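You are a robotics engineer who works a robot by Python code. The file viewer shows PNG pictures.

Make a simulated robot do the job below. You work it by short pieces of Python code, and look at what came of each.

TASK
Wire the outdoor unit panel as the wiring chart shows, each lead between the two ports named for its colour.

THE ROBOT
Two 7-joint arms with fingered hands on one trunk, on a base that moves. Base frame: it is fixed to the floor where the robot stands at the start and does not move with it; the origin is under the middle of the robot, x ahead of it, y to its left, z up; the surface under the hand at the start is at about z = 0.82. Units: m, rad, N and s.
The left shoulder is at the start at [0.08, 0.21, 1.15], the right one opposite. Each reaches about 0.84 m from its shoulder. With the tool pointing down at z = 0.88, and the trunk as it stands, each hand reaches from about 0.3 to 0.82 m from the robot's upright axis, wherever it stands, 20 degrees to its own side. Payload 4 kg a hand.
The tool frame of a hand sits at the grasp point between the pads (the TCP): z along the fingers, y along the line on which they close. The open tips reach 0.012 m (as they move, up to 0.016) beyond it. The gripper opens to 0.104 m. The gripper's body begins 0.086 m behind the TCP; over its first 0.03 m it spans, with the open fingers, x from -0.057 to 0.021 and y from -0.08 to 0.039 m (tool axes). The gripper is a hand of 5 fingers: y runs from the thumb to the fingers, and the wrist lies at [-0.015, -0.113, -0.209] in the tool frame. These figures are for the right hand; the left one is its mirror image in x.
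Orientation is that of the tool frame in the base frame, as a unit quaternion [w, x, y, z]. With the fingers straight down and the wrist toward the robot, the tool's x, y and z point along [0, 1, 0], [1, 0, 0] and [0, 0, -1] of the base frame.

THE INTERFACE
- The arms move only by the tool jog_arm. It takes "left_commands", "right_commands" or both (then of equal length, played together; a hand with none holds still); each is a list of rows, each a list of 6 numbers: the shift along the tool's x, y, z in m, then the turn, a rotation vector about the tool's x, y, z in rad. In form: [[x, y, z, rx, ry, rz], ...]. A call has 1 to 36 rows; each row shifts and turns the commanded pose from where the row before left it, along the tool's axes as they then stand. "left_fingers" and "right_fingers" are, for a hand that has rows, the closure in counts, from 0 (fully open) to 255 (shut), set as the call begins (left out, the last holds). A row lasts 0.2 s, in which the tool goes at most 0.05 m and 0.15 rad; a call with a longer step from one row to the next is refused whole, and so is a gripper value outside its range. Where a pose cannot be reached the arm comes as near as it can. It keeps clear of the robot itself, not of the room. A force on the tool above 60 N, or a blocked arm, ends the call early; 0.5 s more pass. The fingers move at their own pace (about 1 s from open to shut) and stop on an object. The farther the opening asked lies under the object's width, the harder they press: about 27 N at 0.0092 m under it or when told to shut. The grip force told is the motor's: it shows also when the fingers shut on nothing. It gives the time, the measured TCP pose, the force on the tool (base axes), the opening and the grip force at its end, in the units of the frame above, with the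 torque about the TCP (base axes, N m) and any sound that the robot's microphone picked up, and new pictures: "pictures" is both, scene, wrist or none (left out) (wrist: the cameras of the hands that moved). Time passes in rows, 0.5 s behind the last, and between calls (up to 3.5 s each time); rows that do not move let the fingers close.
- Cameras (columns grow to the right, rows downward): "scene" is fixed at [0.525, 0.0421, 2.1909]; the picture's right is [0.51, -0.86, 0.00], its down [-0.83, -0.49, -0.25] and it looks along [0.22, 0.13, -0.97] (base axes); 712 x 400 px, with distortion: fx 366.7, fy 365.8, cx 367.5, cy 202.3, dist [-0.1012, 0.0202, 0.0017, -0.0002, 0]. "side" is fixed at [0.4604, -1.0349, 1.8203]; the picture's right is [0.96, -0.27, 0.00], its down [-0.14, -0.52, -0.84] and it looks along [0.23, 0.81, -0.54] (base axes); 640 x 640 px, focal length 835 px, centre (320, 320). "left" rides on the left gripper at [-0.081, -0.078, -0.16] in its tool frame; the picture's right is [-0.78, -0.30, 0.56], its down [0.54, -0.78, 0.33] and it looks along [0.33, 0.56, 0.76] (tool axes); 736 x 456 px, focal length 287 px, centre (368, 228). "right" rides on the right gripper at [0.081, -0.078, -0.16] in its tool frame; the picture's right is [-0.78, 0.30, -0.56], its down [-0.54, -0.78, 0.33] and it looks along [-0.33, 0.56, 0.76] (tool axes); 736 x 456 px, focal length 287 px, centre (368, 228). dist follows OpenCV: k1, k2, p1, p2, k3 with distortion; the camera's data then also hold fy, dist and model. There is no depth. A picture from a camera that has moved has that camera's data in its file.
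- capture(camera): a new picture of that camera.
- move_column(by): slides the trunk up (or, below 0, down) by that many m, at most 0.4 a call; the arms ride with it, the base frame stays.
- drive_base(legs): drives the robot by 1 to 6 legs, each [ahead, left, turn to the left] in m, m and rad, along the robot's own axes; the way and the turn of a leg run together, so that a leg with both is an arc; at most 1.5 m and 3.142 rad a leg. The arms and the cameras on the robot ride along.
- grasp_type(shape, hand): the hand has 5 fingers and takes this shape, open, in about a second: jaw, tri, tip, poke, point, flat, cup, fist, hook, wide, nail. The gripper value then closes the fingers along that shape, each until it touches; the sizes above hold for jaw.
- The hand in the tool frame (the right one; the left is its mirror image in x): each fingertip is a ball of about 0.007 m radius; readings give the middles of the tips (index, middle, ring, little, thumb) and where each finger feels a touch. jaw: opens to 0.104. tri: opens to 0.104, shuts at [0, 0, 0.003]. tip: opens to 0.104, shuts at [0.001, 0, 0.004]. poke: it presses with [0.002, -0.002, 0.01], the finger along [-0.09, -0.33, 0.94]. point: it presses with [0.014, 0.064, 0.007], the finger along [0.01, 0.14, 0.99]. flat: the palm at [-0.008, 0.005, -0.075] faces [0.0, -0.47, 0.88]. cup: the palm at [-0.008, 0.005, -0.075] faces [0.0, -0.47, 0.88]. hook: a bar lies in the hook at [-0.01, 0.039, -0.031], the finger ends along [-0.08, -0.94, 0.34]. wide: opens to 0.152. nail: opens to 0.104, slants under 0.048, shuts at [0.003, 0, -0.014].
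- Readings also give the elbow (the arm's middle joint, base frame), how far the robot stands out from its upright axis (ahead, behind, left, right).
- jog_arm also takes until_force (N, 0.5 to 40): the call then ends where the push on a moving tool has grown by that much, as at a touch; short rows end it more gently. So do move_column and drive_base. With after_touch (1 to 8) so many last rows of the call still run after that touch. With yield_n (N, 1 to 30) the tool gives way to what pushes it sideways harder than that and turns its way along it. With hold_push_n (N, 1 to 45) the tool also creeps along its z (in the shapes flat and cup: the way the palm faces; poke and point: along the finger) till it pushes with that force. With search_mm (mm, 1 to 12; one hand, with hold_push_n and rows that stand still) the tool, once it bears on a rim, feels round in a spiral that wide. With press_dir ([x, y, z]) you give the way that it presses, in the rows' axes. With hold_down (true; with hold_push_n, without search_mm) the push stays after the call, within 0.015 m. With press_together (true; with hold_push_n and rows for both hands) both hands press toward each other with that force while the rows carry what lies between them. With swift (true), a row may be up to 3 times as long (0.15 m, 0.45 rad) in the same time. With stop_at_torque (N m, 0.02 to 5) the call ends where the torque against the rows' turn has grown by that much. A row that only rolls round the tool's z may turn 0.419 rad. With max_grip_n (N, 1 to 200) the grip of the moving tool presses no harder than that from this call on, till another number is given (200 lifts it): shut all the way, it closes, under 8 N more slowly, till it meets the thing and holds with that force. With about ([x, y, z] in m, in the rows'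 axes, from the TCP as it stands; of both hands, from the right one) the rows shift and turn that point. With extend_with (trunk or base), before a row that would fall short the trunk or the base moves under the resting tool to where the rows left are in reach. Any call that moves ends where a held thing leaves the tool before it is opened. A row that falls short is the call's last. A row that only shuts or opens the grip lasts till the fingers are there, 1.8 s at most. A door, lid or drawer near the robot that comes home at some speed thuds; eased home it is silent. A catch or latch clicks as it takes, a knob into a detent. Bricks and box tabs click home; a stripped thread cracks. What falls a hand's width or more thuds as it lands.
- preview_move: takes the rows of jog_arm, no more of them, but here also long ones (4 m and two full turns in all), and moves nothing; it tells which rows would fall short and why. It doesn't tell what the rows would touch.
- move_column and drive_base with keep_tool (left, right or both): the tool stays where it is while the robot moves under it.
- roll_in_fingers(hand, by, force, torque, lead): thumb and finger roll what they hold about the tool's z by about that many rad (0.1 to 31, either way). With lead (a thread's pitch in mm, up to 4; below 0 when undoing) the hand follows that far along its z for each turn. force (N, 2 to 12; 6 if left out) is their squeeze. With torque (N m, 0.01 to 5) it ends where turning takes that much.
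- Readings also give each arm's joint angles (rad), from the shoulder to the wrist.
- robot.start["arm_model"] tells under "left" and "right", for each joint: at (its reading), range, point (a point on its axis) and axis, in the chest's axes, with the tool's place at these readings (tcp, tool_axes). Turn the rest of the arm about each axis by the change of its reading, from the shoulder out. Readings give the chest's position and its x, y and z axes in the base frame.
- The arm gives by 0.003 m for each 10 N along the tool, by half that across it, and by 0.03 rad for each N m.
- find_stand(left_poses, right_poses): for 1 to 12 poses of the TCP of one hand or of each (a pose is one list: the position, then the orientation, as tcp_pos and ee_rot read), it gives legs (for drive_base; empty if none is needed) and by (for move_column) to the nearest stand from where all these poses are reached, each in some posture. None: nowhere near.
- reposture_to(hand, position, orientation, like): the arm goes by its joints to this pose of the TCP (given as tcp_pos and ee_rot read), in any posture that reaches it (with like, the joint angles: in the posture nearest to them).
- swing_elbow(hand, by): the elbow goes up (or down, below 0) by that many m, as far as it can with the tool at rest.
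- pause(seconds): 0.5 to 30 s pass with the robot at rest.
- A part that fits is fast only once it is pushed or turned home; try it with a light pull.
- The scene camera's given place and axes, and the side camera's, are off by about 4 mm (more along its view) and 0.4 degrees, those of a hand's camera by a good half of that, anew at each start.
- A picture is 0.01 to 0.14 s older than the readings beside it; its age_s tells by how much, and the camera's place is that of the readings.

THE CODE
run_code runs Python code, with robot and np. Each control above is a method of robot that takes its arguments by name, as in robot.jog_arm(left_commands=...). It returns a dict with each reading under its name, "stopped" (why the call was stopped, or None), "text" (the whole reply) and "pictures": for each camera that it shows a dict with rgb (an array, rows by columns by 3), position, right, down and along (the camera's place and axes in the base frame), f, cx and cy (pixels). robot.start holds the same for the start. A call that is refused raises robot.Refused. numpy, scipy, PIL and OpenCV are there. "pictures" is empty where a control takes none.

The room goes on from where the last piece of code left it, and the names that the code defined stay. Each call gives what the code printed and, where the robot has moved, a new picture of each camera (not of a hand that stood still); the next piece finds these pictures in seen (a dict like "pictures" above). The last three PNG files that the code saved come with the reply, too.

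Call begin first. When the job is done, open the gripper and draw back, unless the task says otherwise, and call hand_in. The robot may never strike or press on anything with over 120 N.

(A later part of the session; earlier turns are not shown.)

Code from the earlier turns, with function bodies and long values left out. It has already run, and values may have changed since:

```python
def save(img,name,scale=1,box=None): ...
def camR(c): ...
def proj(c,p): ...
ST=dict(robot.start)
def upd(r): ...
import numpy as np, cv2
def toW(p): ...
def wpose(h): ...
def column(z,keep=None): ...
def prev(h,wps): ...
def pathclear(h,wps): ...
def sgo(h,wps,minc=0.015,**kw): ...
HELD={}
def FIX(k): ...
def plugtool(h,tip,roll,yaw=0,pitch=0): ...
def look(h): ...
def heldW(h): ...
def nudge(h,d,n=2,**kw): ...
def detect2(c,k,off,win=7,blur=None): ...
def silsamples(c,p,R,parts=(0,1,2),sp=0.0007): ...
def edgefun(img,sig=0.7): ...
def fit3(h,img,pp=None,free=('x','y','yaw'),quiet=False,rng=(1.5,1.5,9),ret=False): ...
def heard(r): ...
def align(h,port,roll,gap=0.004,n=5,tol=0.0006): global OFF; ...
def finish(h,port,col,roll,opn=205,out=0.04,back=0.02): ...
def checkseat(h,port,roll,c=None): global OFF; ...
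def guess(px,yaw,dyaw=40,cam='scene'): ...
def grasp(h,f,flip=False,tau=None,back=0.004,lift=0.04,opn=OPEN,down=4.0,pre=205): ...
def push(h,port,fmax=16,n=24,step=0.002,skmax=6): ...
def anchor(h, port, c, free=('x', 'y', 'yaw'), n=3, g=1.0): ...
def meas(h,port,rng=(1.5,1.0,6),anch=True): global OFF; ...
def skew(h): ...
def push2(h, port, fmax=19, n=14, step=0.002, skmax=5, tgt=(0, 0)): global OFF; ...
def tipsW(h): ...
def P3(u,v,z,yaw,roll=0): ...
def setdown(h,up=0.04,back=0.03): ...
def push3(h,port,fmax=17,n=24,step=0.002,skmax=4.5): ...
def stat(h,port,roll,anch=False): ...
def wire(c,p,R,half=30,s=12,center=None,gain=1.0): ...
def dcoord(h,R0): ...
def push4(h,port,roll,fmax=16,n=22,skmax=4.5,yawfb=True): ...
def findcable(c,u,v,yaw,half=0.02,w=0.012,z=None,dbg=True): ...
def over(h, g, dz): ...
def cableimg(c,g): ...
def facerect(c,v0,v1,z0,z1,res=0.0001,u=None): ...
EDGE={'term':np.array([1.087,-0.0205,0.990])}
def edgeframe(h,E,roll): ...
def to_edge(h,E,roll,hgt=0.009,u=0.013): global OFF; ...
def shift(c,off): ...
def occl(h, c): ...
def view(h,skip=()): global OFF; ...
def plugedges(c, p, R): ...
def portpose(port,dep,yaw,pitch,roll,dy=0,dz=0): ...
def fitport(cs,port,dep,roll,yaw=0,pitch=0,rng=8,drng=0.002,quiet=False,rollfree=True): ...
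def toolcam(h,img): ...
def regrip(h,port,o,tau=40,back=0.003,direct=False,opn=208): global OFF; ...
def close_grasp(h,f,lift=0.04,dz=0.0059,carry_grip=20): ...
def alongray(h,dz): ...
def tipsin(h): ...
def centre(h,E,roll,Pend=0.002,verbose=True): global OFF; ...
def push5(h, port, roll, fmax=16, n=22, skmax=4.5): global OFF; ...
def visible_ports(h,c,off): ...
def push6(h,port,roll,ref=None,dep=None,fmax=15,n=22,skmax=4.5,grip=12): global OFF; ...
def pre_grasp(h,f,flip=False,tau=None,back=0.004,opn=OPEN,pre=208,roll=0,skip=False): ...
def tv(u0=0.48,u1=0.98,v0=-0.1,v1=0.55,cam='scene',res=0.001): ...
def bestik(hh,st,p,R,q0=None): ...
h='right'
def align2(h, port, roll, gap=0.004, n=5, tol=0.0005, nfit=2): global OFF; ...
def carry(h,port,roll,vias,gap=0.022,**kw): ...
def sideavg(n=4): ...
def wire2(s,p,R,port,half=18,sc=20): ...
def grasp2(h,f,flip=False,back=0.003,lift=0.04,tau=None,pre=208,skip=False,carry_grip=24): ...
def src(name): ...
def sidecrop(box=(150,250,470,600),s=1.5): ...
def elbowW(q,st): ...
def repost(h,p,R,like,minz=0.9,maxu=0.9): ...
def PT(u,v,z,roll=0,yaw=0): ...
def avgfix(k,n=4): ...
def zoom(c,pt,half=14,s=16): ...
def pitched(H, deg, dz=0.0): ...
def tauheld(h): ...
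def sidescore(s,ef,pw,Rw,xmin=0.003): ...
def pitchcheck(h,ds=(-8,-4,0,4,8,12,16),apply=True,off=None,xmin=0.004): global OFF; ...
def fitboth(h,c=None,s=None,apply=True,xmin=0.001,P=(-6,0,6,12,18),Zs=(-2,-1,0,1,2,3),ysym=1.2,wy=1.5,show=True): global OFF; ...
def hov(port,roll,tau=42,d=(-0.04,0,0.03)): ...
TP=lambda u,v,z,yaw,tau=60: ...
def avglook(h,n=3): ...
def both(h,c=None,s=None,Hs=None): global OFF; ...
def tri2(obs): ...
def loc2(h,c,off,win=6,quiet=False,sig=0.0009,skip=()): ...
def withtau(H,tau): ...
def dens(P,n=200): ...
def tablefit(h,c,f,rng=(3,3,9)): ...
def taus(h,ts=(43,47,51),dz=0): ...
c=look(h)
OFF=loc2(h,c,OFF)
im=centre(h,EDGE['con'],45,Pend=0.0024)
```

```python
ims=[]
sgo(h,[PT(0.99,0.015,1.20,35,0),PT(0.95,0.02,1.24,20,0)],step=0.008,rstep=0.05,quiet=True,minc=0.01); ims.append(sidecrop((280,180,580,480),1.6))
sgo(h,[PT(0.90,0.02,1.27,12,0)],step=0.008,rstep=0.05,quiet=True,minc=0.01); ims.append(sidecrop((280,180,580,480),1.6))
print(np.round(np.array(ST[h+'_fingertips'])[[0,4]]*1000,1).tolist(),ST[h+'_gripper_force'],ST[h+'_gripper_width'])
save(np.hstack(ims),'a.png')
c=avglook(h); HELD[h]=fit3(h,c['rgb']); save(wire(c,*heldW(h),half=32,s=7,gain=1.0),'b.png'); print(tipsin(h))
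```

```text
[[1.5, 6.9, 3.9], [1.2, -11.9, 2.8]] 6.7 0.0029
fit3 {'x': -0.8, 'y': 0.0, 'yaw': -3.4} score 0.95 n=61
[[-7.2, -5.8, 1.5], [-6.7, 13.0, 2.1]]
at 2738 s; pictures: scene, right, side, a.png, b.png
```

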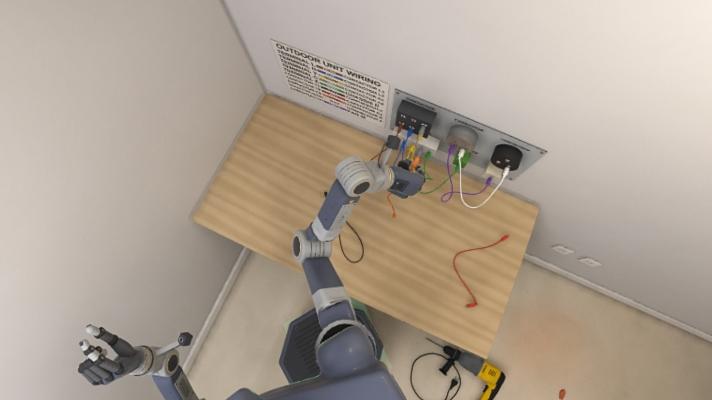

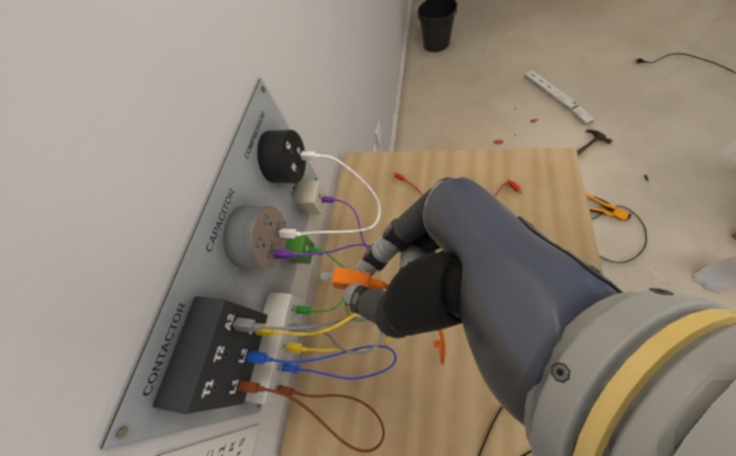

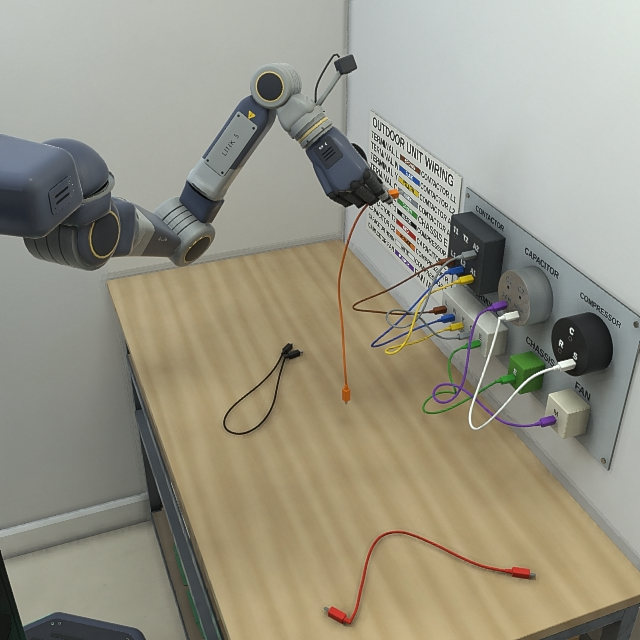

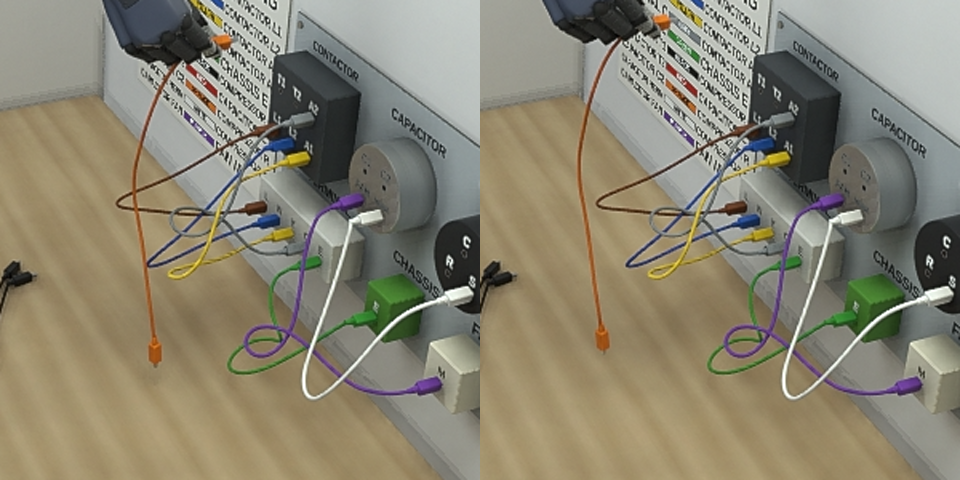

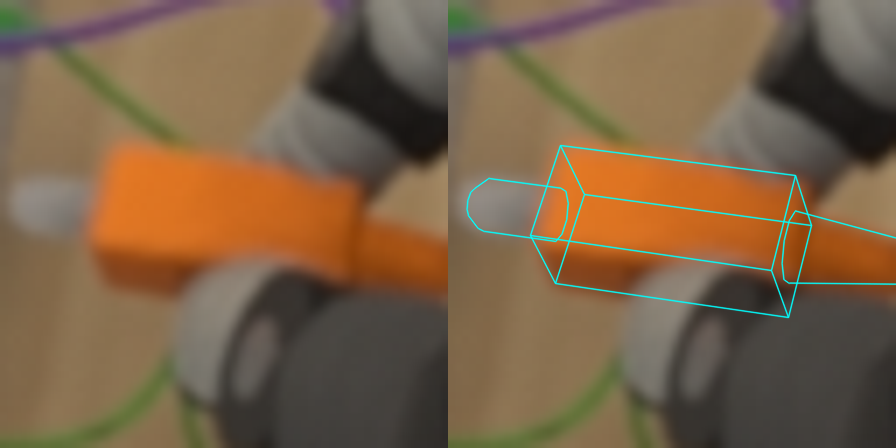

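```python
print(src('tri')[1] if src('tri') else None)
s=FIX('side'); sc_=FIX('scene'); c=look(h)
def ray(c_,uv):
    if 'dist' in c_ and c_.get('dist') is not None:
        K=np.array([[c_['f'],0,c_['cx']],[0,c_.get('fy',c_['f']),c_['cy']],[0,0,1]]); q=cv2.undistortPoints(np.array([[uv]],float),K,np.array(c_['dist']))[0,0]
    else: q=((uv[0]-c_['cx'])/c_['f'],(uv[1]-c_['cy'])/c_['f'])
    d=c_['along']+c_['right']*q[0]+c_['down']*q[1]; return d/np.linalg.norm(d)
def tri2(obs):
    A=np.zeros((3,3)); b=np.zeros(3)
    for c_,uv in obs:
        d=ray(c_,uv); M=np.eye(3)-np.outer(d,d); A+=M; b+=M@c_['position']
    return np.linalg.solve(A,b)
def trace(c1,P1,c2,P2):
    SP=dens(np.array(P2,float),150)
    for uv in np.array(P1,float):
        best=min(((np.linalg.norm(proj(c2,X)-q)+np.linalg.norm(proj(c1,X)-uv),X) for q in SP for X in [tri2([(c1,uv),(c2,q)])]),key=lambda a:a[0])
        print(round(best[0],1),best[1].round(3),end=' | ')
    print()
trace(s,[(497,320),(483,365),(472,410),(475,429),(495,418),(520,390),(550,370)],sc_,[(461,158),(460,180),(462,197),(472,207),(485,203),(495,190),(503,177)])
print('B',tri2([(s,(346,393)),(c,(437,345))]).round(3))
```

```text
None
0.4 [ 1.043 -0.107  1.082] | 0.2 [ 1.007 -0.135  1.018] | 0.0 [ 0.958 -0.192  0.982] | 1.9 [ 0.957 -0.212  0.959] | 0.1 [ 1.031 -0.155  0.915] | 0.1 [ 1.097 -0.125  0.935] | 0.4 [ 1.048 -0.251  1.076] | 
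B [0.83  0.024 0.897]
at 2739 s; pictures: scene, side
```

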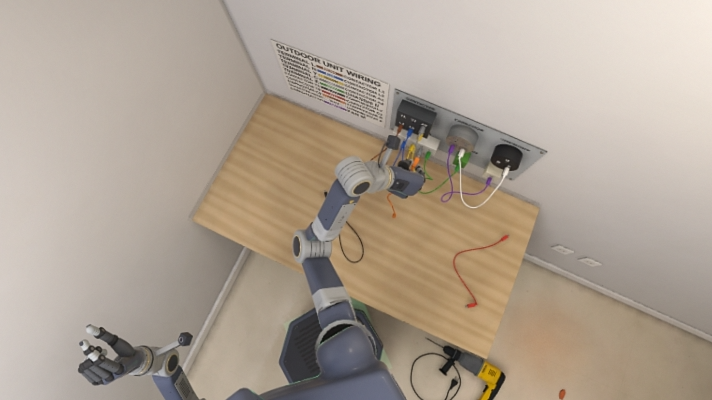

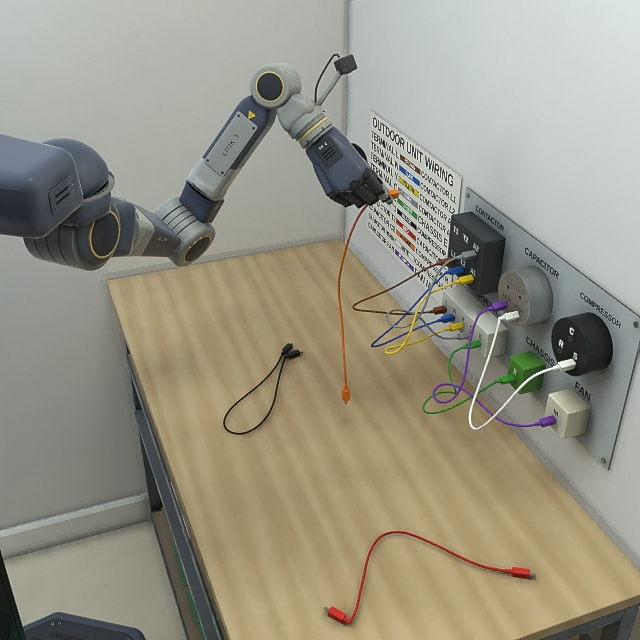

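```python
for n in ['carry','align2','push7','finish','fitboth','taus','withtau','pitched','both','centre','PT','TP']:
    try: src(n)
    except Exception as e: print(n,e)
```

```text
at 2739 s; pictures: none, as the robot has not moved
```

```python
for n in ['carry','align2','push7','finish','fitboth','taus','withtau','pitched','both','centre','PT','TP']:
    try: print(src(n))
    except Exception as e: print(n,e)
```

```text
n    ims=[]; snapped=False; hd=[]; Q=Rx(np.radians(roll))\n    if grip: jog(h,[Z]*2,fingers=255,max_grip_n=grip)\n    sk0=skew(h); free=dep is None; off0=None\n    if ref is None:\n        pp,Rp=HELD[h]; ref=(np.mean([ST[h+'_fingertips'][i] for i in(0,4)],0)-pp)@Rp\n    ref=np.array(ref,float); LOC['ref']=ref; ef=np.zeros(2); wait=0\n    for i in range(n):\n        v=view(h,(port,)); hd+=heard(ST); F=toW(ST[h+'_mean force'])@Q; pw=(v['tips'].mean(0)-PORT[port])@Q\n        dth=skew(h)-sk0; sk=np.hypot(dth[0],dth[2])*1000; e=(pw-ref)[1:]\n        if free:\n            HELD[h]=fit3(h,v['rgb'],quiet=True,rng=(0.75,1.0,4.5))\n            t=(tipnow(h)[0]-PORT[port]-OFF)@Q; dep=t[0]\n            if F[0]<-1.2 or dep>0.0003: free=False\n        if not free:\n            d0=dep if off0 is None else max(dep,pw[0]-off0-0.0007)\n            o=fitport([v],port,d0,roll,rng=5,drng=0.0012,quiet=True); dep=o[0]; off0=pw[0]-dep\n            ry=(PORT[port]-v['position'])@Q; ry=ry[1:]/np.linalg.norm(ry[1:]); nn=np.array([-ry[1],ry[0]])\n            ei=-(portpose(port,*o)[1][:,0]@Q)[1:]*abs(pw[0]); en=np.dot(ei,nn); en0=np.dot(e,nn)\n            e=e+nn*np.clip(0.6*(en-en0),-0.0008,0.0008)\n        print(' dep %.1f'%(dep*1000),('tip %s'%(t[1:]*1000).round(1)) if free else 'n img %.1f pinch %.1f'%(en*1000,en0*1000),'e',(e*1000).round(1),'F',F.round(1),'g%.0f'%ST[h+'_gripper_force'],'sk%.1f'%sk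,hd or '')\n        ims.append(wire(v,*portpose(port,dep,0,0,roll),half=28,s=4,center=PORT[port]-[0.014,0,0])[:,224:])\n        if hd: snapped=True; break\n        fl=np.hypot(F[1],F[2])\n        if LOC['n']<2 or F[0]<-fmax or sk>skmax or fl>3+0.15*abs(F[0]) or (F[0]<-4 and dep<-0.001) or (F[0]<-12.5 and dep<0.0034) or (F[0]<-6 and dep<0.0012): print(' ABORT'); break\n        w=np.zeros(3)\n        if free: d=np.r_[0.0015 if (np.hypot(t[1],t[2])<0.0009 or dep<-0.003) else 0.0002,np.clip(-0.6*t[1:],-0.001,0.001)]\n        else:\n            cor=np.clip(-0.7*e,-0.001,0.001); d=np.r_[0.002 if F[0]<-2.5 else 0.0015,0.5*cor]; w=0.5*np.array([0,cor[1],-cor[0]])/abs(pw[0])\n            if np.linalg.norm(e)>0.0012 and wait<2: d[0]=0; wait+=1\n            else: wait=0\n            if abs(F[1])>1.2+0.08*abs(F[0]): ref[1]+=0.0004*np.sign(F[1]); d[1]+=0.0003*F[1]\n            if F[0]>-6 and abs(F[2])>1.0: ref[2]+=0.0004*np.sign(F[2]); d[2]+=0.0004*F[2]\n        p,Rt=wpose(h)\n        r=jog(h,[[float(x) for x in np.r_[Rt.T@Q@d/2,Rt.T@Q@w/2]]]*2,about=[float(x) for x in Rt.T@(PORT[port]+OFF-p)]); hd=heard(r)\n        if r['stopped']: print(r['stopped']); break\n    LOC['dep']=dep\n    return snapped,ims\n")
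('lib20.py', "def finish(h,port,col,roll,opn=205,out=0.04,back=0.02):\n    F=toW(ST[h+'_mean force'])\n    if F[0]>-10.5: r=nudge(h,[0.0006*(12+F[0]),0,0]); r=upd(robot.pause(seconds=0.5)); print(' seat F',toW(r[h+'_mean force']).round(1),heard(r))\n    u0=pinchW(h)[0]\n    r=relax(h,(3.5,0,0),tol=1.0,n=7,k=(0.0005,0.0006,0.0006)); print(' pull F',toW(r[h+'_mean force']).round(1),'moved %.1f'%((pinchW(h)[0]-u0)*1000))\n    if toW(r[h+'_mean force'])[0]<2: raise Exception('pull test failed')\n    r=relax(h,(-1,0,0),tol=1.0,n=4,k=(0.0005,0.0006,0.0006))\n    r=jog(h,[Z]*3,fingers=opn); HELD.pop(h,None); USED[port]=col\n    p,R=wpose(h); up=Rx(np.radians(roll))@[0,0,1]\n    r=go(h,[(p+up*0.5*out-[0.5*back,0,0],None),(p+up*out-[back,0,0],None)],step=0.006,until_force=8,quiet=True)\n    return checkseat(h,port,roll)")
('lib47.py', "def fitboth(h,c=None,s=None,apply=True,xmin=0.001,P=(-6,0,6,12,18),Zs=(-2,-1,0,1,2,3),ysym=1.2,wy=1.5,show=True):\n    global OFF\n    c=c or avglook(h,3); OFF=loc2(h,c,OFF,quiet=True); s=s or avgfix('side'); p,R=c['pose']\n    s=dict(s); s['position']=s['position']+OFF\n    efc=edgefun(c['rgb']); efs=edgefun(s['rgb'],0.5); tips=c['tipsT']; H0=HELD[h]\n    def samples(cam,Hd,xm):\n        pw,Rw=p+R@Hd[0],R@Hd[1]; S,D,Wt=plugedges(cam,pw,Rw); k=S[:,0]>xm; S,D,Wt=S[k],D[k],Wt[k]\n        cm=Rw.T@(cam['position']-pw); nn=np.cross([1,0,0],cm); nn/=np.linalg.norm(nn)\n        Sp=np.array([np.array([x,0,0])+sg*nn*0.0019 for sg in(-1,1) for x in np.linspace(0.0155,0.0205,8)])\n        return np.vstack([S,Sp]),np.vstack([D,np.tile([1.,0,0],(16,1))]),np.r_[Wt,np.ones(16)*0.7]\n    def pose(Hd,x):\n        Rn=Hd[1]@Rz(np.radians(3*x[3]))@Ry(np.radians(3*x[4]))@Rx(np.radians(4*x[5])); return Hd[0]+Hd[1]@x[:3]/1000,Rn\n    def sc(cam,ef,Hd,SS):\n        S,D,Wt=SS;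 Rc=camR(cam); pr=lambda X:(lambda q:q[:,:2]/q[:,2:]*cam['f']+[cam['cx'],cam['cy']])((X-cam['position'])@Rc.T)\n        Rw=R@Hd[1]; X=S@Rw.T+p+R@Hd[0]; a=pr(X); d=pr(X+0.001*D@Rw.T)-a; d/=np.linalg.norm(d,axis=1)[:,None]\n        return float((ef(a,np.stack([-d[:,1],d[:,0]],1))*Wt).sum()/Wt.sum())\n    def prior(Hd):\n        T=(tips-Hd[0])@Hd[1]*1000\n        return wy*(T[:,1].mean()-ysym)**2+0.25*(T[0,0]-T[1,0])**2+0.25*(T[0,2]-T[1,2])**2\n    res=[]\n    for d in P:\n        Hp=fit3(h,c['rgb'],pitched(H0,d),quiet=True); ry=Hp[0]-toolcam(h,None)['position']; ry/=-np.dot(ry,Hp[1][:,2])\n        for dz in Zs:\n            Hd=(Hp[0]-ry*dz/1000,Hp[1]); A=samples(c,Hd,-1); B=samples(s,Hd,xmin)\n            res.append((-150*sc(c,efc,Hd,A)-70*sc(s,efs,Hd,B)+prior(Hd),d,dz,Hd))\n    res.sort(key=lambda r:r[0]); out=[]\n    for _,d,dz,Hd in res[:3]:\n        for rep in range(2):\n            A=samples(c,Hd,-1); B=samples(s,Hd,xmin)\n            cost=lambda x:(lambda H:-150*sc(c,efc,H,A)-70*sc(s,efs,H,B)+prior(H))(pose(Hd,x))\n            m=minimize(cost,np.zeros(6),method='Nelder-Mead',options=dict(initial_simplex=np.vstack([np.zeros(6),0.5*np.eye(6)]),xatol=0.03,fatol=0.02)); Hd=pose(Hd,m.x)\n        a=Hd[1][:,0]; out.append((m.fun,Hd)); print('  start',d,dz,'cost %.1f tau %.1f'%(m.fun,np.degrees(np.arctan2(a[0],a[2]))),((tips-Hd[0])@Hd[1]*1000).round(1).tolist(),'tip',((Hd[0]+Hd[1][:,0]*TIP)*1000).round(1))\n    Hd=min(out,key=lambda r:r[0])[1]\n    if apply: HELD[h]=Hd\n    pw,Rw=p+R@Hd[0],R@Hd[1]\n    return np.vstack([wire(s,pw,Rw,half=16,s=11,gain=1.3,center=pw+[0.008,0,0]),cv2.resize(wire(c,pw,Rw,half=32,s=6,gain=1.2),(704,352))])\n")
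None
None
('lib41.py', "def pitched(H,deg,dz=0.0):\n    # the held plug turned nose-up by deg about the pinch axis\n    p0,R0=H; piv=np.mean(np.array(ST[h+'_fingertips'])[[0,4]],0); Rp=rod(R0[:,1],-np.radians(deg))\n    return piv+Rp@(p0+R0[:,2]*dz-piv),Rp@R0")
('lib47.py', "def both(h,c=None,s=None,Hs=None):\n    global OFF\n    c=c or avglook(h,3); OFF=loc2(h,c,OFF,quiet=True); s=s or avgfix('side'); p,R=c['pose']; rows=[]\n    for Hd in (Hs or [HELD[h]]):\n        pw,Rw=p+R@Hd[0],R@Hd[1]\n        a=wire(s,pw-OFF,Rw,half=16,s=11,gain=1.0,center=pw-OFF+[0.008,0,0]); b=cv2.resize(wire(c,pw,Rw,half=32,s=6,gain=1.1),(704,352))\n        rows.append(np.vstack([a[:,352:],b[:,352:]]))\n    return np.hstack([np.vstack([a[:,:352],b[:,:352]])]+rows)")
('lib43.py', "def centre(h,E,roll,Pend=0.002,verbose=True):\n    global OFF\n    Q=Rx(np.radians(roll)); to_edge(h,E,roll); g=6; jog(h,[Z]*3,fingers=255,max_grip_n=g); log=[]\n    for i in range(24):\n        c=look(h); OFF=loc2(h,c,OFF,quiet=True); P,T,ax=edgeframe(h,E,roll); F=toW(ST[h+'_mean force'])@Q\n        log.append('%.1f/%.1f/%.1fN'%(P[1]*1000,P[2]*1000,F[2]))\n        if P[2]<Pend+0.0004: break\n        if F[2]>7.5 or np.hypot(F[0],F[1])>3: print(log); raise Exception('edge force')\n        if F[2]>2.6 and g>2.5: g=2.5; jog(h,[Z]*2,fingers=255,max_grip_n=g); continue\n        nudge(h,Q@[0,-0.4*P[1] if F[2]<1 else 0,-0.0016 if P[2]>0.0075 else (-0.001 if F[2]<4.8 else -0.0003)],3)\n    sl=0.0056-P[2]-0.0006; print(' ',' '.join(log),' slid %.1f'%(sl*1000))\n    jog(h,[Z]*2,fingers=255,max_grip_n=8); nudge(h,Q@[0,0,0.004],3); jog(h,[Z]*3,fingers=255,max_grip_n=15)\n    nudge(h,Q@[0,0,0.008],3); nudge(h,[-0.05,0,0],8)\n    pp,Rp=HELD[h]; HELD[h]=(pp+Rp[:,2]*sl,Rp)\n    c=look(h); HELD[h]=fit3(h,c['rgb']); HELD[h]=fit3(h,c['rgb'],quiet=True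)\n    print(' tips in plug frame mm',tipsin(h))\n    return wire(c,*heldW(h),half=32,s=7,gain=1.3)")
None
None
at 2739 s; pictures: none, as the robot has not moved
```

```python
def ps(*ns):
    for n in ns:
        s_=src(n)
        print(s_[1] if s_ else n+': no source')
ps('carry','align2','grasp2','viewplug','pre_grasp','close_grasp','tablefit','setdown','to_edge','sgo','go','column','drive_to')
import inspect
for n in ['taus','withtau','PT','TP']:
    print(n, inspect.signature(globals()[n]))
```

```text
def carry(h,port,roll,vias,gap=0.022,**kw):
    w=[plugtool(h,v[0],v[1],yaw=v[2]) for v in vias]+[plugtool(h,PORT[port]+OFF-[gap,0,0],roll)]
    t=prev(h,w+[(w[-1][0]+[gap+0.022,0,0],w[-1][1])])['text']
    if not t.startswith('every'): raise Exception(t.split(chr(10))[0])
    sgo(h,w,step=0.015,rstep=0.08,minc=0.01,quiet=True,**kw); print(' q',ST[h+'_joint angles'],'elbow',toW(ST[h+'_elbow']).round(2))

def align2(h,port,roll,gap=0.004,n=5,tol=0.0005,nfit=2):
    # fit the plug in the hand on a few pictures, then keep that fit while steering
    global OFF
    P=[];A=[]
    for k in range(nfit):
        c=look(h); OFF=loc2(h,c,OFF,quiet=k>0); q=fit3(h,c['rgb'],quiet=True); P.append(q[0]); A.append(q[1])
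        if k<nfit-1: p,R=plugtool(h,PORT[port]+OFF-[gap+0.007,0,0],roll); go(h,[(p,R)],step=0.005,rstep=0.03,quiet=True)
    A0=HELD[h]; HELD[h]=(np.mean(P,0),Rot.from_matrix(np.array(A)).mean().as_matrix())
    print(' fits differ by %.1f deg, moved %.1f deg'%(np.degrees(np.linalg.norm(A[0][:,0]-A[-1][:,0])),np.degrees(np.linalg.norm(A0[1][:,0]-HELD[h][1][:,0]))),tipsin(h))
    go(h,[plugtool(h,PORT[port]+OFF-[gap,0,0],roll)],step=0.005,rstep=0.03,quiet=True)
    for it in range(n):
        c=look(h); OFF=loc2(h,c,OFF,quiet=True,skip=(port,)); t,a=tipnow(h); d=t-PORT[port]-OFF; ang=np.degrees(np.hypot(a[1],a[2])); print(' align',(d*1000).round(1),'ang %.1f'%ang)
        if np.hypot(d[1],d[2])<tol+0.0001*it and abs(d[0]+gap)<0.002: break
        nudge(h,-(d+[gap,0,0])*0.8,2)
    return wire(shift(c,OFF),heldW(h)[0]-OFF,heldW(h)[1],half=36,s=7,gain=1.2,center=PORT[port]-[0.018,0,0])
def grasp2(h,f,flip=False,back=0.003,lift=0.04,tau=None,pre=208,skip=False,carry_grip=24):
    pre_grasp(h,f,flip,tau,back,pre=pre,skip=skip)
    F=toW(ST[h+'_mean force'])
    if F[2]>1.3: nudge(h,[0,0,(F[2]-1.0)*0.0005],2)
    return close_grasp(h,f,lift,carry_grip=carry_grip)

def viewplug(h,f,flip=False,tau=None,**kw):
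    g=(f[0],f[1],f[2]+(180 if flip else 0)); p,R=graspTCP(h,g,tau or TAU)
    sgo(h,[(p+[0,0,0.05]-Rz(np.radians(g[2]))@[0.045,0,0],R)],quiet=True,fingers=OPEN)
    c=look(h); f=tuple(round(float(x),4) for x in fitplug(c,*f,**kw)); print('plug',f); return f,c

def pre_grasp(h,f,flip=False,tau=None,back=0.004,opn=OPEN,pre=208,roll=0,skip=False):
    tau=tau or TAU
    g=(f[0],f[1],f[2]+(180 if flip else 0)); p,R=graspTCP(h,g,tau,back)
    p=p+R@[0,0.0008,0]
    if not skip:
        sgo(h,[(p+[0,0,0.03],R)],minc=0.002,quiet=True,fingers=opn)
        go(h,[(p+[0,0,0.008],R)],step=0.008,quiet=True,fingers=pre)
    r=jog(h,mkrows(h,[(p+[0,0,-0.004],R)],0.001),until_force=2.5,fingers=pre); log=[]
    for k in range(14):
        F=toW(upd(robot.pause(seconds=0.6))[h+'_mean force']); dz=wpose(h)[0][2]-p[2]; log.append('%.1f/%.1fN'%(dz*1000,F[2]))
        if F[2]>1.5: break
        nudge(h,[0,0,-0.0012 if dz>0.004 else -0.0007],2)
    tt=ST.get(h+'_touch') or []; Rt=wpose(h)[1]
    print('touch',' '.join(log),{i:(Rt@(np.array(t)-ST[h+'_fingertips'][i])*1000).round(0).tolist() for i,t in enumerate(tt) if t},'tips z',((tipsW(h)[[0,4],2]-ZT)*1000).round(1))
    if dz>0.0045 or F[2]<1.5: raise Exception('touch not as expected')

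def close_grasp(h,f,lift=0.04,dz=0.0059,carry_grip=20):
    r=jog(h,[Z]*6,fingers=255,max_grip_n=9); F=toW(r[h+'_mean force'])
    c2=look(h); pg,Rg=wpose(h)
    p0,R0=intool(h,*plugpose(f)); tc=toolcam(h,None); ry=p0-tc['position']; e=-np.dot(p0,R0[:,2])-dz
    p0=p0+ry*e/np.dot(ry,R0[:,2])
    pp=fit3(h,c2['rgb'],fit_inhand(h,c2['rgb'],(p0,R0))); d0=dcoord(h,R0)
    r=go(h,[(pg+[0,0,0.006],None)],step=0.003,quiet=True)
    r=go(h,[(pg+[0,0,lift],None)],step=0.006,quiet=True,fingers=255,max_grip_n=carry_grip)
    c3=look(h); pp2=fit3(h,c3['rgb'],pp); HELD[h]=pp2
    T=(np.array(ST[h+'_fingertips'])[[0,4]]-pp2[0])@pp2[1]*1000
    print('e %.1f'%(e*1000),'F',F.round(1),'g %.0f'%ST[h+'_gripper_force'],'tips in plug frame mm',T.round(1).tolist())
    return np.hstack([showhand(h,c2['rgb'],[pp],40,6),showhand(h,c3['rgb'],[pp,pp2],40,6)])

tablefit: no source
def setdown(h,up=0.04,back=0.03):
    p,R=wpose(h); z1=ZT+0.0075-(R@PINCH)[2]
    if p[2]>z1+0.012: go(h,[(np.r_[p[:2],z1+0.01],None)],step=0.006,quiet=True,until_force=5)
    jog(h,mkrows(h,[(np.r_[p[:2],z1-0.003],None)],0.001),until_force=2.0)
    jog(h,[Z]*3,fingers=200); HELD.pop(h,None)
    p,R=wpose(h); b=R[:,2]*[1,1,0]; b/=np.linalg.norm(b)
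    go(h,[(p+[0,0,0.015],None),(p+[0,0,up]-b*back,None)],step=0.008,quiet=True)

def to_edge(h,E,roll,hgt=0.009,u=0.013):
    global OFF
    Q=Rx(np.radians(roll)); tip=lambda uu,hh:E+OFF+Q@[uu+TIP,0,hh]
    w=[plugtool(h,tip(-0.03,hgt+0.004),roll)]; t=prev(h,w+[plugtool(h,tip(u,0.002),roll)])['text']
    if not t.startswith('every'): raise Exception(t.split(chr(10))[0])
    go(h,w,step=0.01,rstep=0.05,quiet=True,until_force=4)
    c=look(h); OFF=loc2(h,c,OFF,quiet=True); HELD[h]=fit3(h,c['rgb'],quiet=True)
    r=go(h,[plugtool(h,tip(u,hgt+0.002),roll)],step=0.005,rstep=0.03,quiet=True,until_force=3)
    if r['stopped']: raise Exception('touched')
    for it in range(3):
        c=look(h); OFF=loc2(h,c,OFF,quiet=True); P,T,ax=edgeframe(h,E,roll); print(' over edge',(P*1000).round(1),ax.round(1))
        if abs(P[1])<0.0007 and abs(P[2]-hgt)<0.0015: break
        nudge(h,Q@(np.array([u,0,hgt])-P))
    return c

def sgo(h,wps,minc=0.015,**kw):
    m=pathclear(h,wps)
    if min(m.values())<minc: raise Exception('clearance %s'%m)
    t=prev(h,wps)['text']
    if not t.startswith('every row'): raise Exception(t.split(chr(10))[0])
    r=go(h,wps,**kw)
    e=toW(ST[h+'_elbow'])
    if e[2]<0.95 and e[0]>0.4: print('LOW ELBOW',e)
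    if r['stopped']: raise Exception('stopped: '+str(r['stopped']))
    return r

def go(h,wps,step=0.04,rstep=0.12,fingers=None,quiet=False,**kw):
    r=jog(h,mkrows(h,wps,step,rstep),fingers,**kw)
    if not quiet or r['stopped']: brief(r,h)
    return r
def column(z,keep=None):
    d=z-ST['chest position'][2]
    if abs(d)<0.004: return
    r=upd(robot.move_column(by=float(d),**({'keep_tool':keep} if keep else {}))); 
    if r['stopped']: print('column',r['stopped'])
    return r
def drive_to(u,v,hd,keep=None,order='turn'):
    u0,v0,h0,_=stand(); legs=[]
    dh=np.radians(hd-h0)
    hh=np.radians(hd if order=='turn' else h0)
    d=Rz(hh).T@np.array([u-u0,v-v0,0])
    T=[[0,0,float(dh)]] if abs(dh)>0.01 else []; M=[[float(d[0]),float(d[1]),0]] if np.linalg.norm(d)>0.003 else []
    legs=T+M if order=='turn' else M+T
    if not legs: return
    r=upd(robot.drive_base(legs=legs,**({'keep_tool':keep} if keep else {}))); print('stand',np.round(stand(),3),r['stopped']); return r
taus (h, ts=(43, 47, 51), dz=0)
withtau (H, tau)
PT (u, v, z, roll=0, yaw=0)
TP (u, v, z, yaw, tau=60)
at 2739 s; pictures: none, as the robot has not moved
```

```python
print(wpose(h)[0], heldW(h)[0], tipsin(h), ST[h+'_gripper_force'], ST[h+'_opening'] if h+'_opening' in ST else [k for k in ST.keys()])
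im=both(h); save(im,'a.png') if False else None
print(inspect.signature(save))
```

```text
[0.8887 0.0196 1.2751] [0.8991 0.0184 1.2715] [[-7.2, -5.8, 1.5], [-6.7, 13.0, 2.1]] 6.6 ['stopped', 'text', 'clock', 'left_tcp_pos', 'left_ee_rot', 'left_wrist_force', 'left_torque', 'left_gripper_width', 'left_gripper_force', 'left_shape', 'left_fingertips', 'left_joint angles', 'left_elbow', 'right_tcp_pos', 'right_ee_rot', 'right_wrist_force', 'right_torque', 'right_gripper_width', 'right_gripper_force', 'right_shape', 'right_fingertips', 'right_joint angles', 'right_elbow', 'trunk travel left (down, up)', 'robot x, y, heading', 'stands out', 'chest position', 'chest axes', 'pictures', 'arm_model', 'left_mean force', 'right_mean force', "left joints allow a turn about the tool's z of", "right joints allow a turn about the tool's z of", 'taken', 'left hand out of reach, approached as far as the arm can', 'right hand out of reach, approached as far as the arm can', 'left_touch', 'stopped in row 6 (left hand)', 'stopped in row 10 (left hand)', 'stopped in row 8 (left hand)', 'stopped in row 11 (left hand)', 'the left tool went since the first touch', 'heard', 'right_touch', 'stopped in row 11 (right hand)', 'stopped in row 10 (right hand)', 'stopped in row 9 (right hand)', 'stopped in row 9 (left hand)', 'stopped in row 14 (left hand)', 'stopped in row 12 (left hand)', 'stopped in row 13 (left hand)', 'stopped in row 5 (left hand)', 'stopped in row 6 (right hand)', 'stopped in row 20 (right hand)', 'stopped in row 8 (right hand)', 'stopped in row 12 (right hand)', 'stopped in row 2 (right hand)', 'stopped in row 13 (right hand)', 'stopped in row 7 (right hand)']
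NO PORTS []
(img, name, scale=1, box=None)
at 2740 s; pictures: scene, side
```

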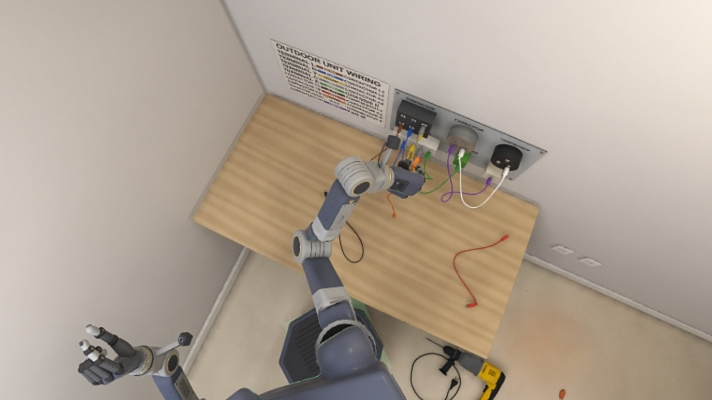

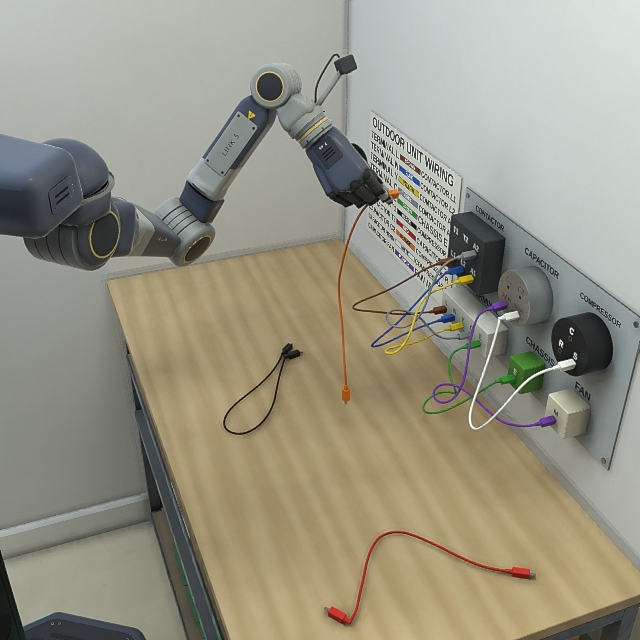

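```python
save(im,'a.png'); c=look(h); save(c['rgb'],'b.png',2); print(ST[h+'_gripper_width'],ST[h+'_touch'])
```

```text
0.0029 [[0.0011, 0.005, 0.0044], None, None, None, [0.0008, -0.0073, 0.0026]]
at 2741 s; pictures: scene, side, a.png, b.png
```

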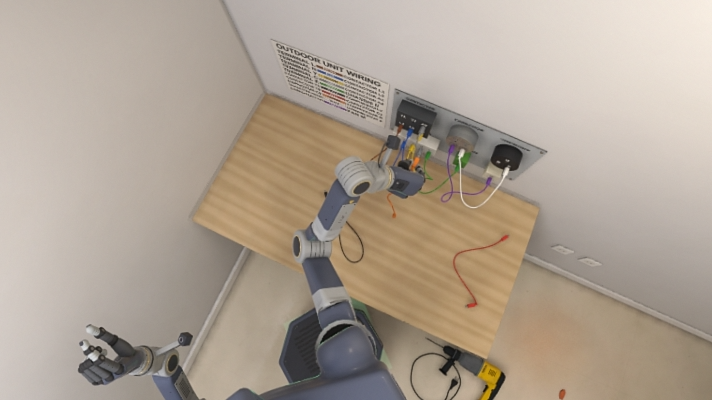

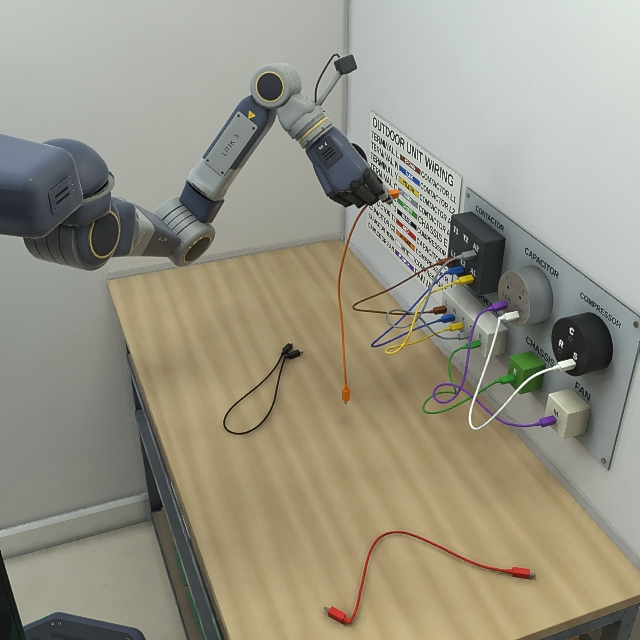

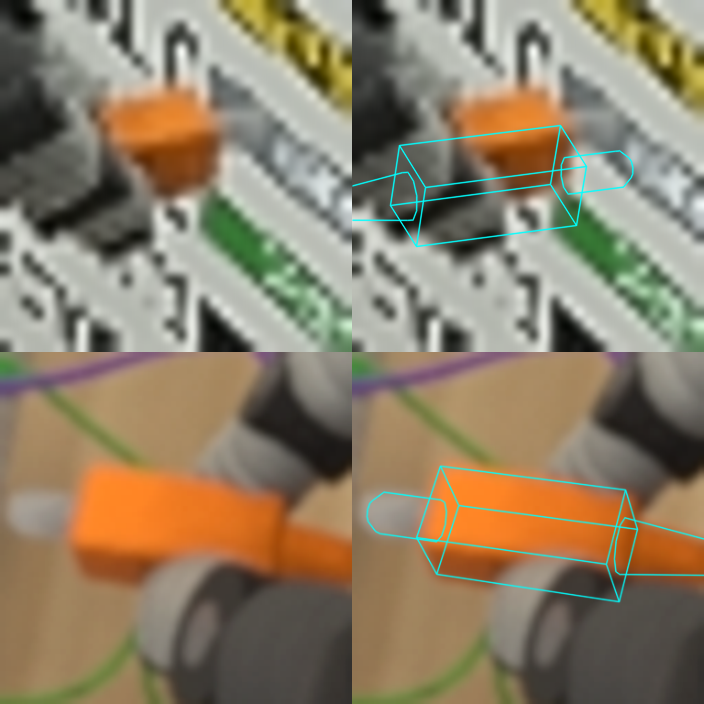

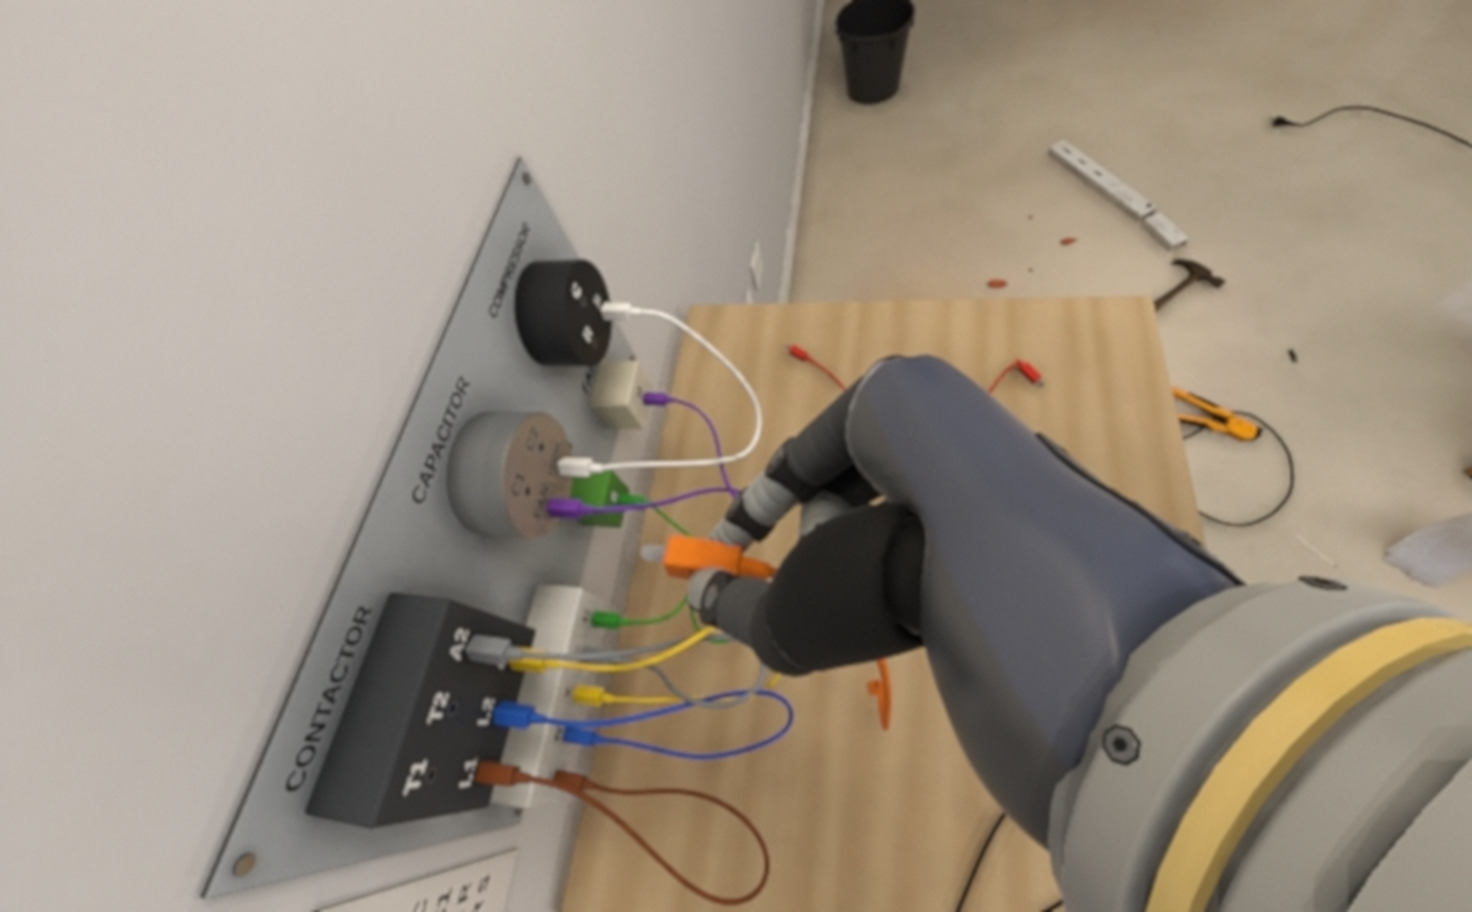

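```python
print(np.array(ST[h+'_fingertips'])*1000); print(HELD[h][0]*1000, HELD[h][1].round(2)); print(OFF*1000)
print(src('push7')[1][:400]); ps('loc2','edgeframe','tipsin','regrip','hov','plugtool')
```

```text
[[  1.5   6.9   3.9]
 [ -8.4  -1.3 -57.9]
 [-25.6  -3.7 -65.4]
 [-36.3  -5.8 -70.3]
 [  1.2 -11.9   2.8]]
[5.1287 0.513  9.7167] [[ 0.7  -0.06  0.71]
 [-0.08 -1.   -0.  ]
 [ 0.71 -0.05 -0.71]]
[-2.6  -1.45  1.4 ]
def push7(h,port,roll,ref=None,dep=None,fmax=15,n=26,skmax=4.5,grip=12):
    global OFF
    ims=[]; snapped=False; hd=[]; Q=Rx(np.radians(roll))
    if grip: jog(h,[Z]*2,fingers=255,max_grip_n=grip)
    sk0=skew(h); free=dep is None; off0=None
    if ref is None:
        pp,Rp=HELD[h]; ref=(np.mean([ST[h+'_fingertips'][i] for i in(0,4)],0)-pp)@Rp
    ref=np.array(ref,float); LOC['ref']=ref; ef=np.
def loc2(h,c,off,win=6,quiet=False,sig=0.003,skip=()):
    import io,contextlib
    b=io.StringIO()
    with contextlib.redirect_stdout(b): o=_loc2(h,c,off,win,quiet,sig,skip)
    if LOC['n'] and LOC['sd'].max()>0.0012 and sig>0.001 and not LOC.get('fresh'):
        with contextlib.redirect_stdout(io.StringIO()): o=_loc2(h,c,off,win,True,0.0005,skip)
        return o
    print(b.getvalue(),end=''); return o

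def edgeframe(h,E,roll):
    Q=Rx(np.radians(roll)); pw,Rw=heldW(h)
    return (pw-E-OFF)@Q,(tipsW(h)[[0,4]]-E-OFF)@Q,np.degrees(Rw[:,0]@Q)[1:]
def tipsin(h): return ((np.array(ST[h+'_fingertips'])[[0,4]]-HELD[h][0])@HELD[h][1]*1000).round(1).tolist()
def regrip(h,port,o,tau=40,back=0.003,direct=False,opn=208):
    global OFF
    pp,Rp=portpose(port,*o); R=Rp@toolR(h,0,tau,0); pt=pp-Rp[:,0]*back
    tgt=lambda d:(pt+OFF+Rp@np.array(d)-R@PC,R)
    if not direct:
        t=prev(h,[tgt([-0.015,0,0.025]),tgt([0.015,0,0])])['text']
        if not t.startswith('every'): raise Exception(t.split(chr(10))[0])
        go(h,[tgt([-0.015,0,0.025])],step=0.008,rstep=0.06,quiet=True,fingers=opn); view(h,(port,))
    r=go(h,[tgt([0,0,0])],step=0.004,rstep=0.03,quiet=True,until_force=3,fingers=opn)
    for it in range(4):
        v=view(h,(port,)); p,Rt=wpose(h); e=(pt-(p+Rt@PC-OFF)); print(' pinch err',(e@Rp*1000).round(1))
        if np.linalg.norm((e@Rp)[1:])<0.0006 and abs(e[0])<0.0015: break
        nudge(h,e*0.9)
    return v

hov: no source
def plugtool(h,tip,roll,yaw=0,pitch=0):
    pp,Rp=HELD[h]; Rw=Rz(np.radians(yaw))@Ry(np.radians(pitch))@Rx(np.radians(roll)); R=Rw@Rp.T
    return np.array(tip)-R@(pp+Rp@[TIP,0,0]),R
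at 2741 s; pictures: none, as the robot has not moved
```

```python
s=avgfix('side'); T=tipsW(h)[[0,4]]-OFF; Rc=camR(s)
pr=lambda X:(lambda q:q[:,:2]/q[:,2:]*s['f']+[s['cx'],s['cy']])((np.atleast_2d(X)-s['position'])@Rc.T)
uv=pr(T); cc=pr(heldW(h)[0]-OFF)[0]; print(uv,cc)
x0,y0=int(cc[0])-30,int(cc[1])-25; S=14
im=cv2.resize(np.clip(s['rgb'][y0:y0+50,x0:x0+55].astype(float)*1.3,0,255).astype(np.uint8),None,fx=S,fy=S,interpolation=cv2.INTER_CUBIC)
d=np.linalg.norm(T[0]-s['position'])
for p_ in uv: cv2.circle(im,(int((p_[0]-x0+0.5)*S),int((p_[1]-y0+0.5)*S)),int(0.0065/d*s['f']*S),(0,255,255),1)
save(im,'a.png')
```

```text
[[388.1444 199.2711]
 [384.2453 192.1659]] [390.886  197.4117]
at 2741 s; pictures: a.png
```

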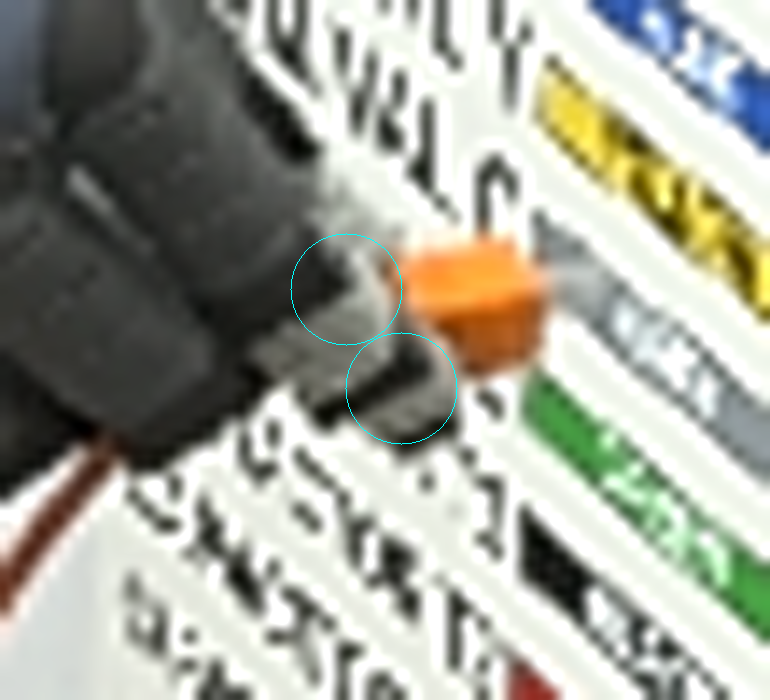

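```python
w=[PT(0.84,-0.05,1.26,0,20),PT(0.78,-0.12,1.25,0,40),PT(0.78,-0.115,1.215,0,40),PT(0.785,-0.08,1.17,0,40),PT(0.79,-0.03,1.10,0,40)]
print(prev(h,w)['text'][:300]); print(pathclear(h,w))
print(prev(h,w+[PT(0.79,0.0,1.0,0,40),PT(0.79,0.03,0.84,0,40)])['text'][:300])
```

```text
every row is in reach
right fingertips at the last pose, as now bent (base frame): [[0.788, 0.04, 1.099], [0.745, 0.014, 1.137], [0.731, 0.004, 1.13], [0.721, -0.002, 1.126], [0.776, 0.053, 1.1]]
{'table': 0.272, 'wall': 0.245, 'side': 0.546}
every row is in reach
right fingertips at the last pose, as now bent (base frame): [[0.782, 0.1, 0.84], [0.739, 0.074, 0.877], [0.724, 0.064, 0.87], [0.715, 0.058, 0.866], [0.77, 0.113, 0.84]]
at 2741 s; pictures: scene, side
```

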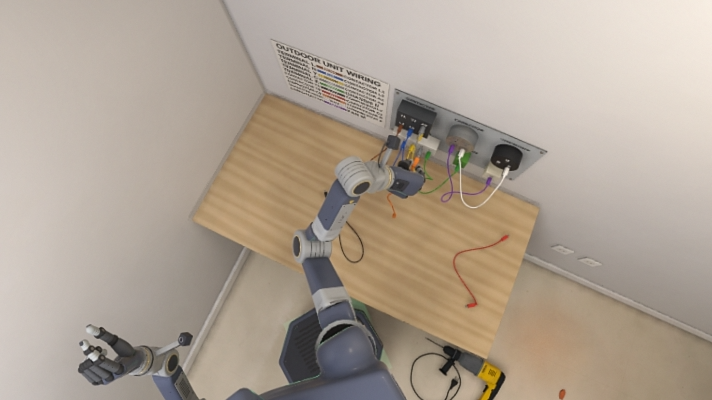

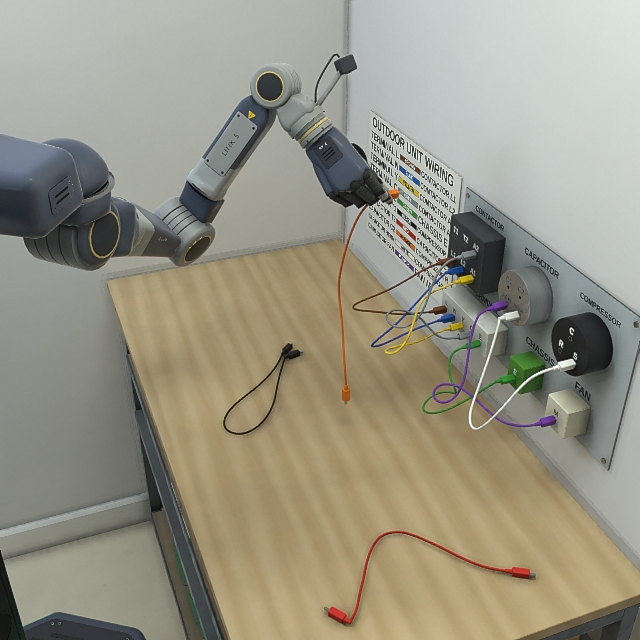

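```python
sgo(h,w,step=0.012,rstep=0.05,quiet=True); column(1.26,keep=h)
sgo(h,[PT(0.795,0.0,1.0,0,35),PT(0.80,0.02,0.865,0,30)],step=0.012,rstep=0.05,quiet=True,minc=0.01)
print(ST[h+'_joint angles'],toW(ST[h+'_elbow']),tipsin(h))
```

```text
[-0.731, 0.864, 2.272, 1.864, -0.148, -0.367, 0.447] [0.363  0.2172 1.0753] [[-7.7, -8.0, 1.0], [-7.2, 10.8, 2.0]]
at 2755 s; pictures: scene, right, left, side
```

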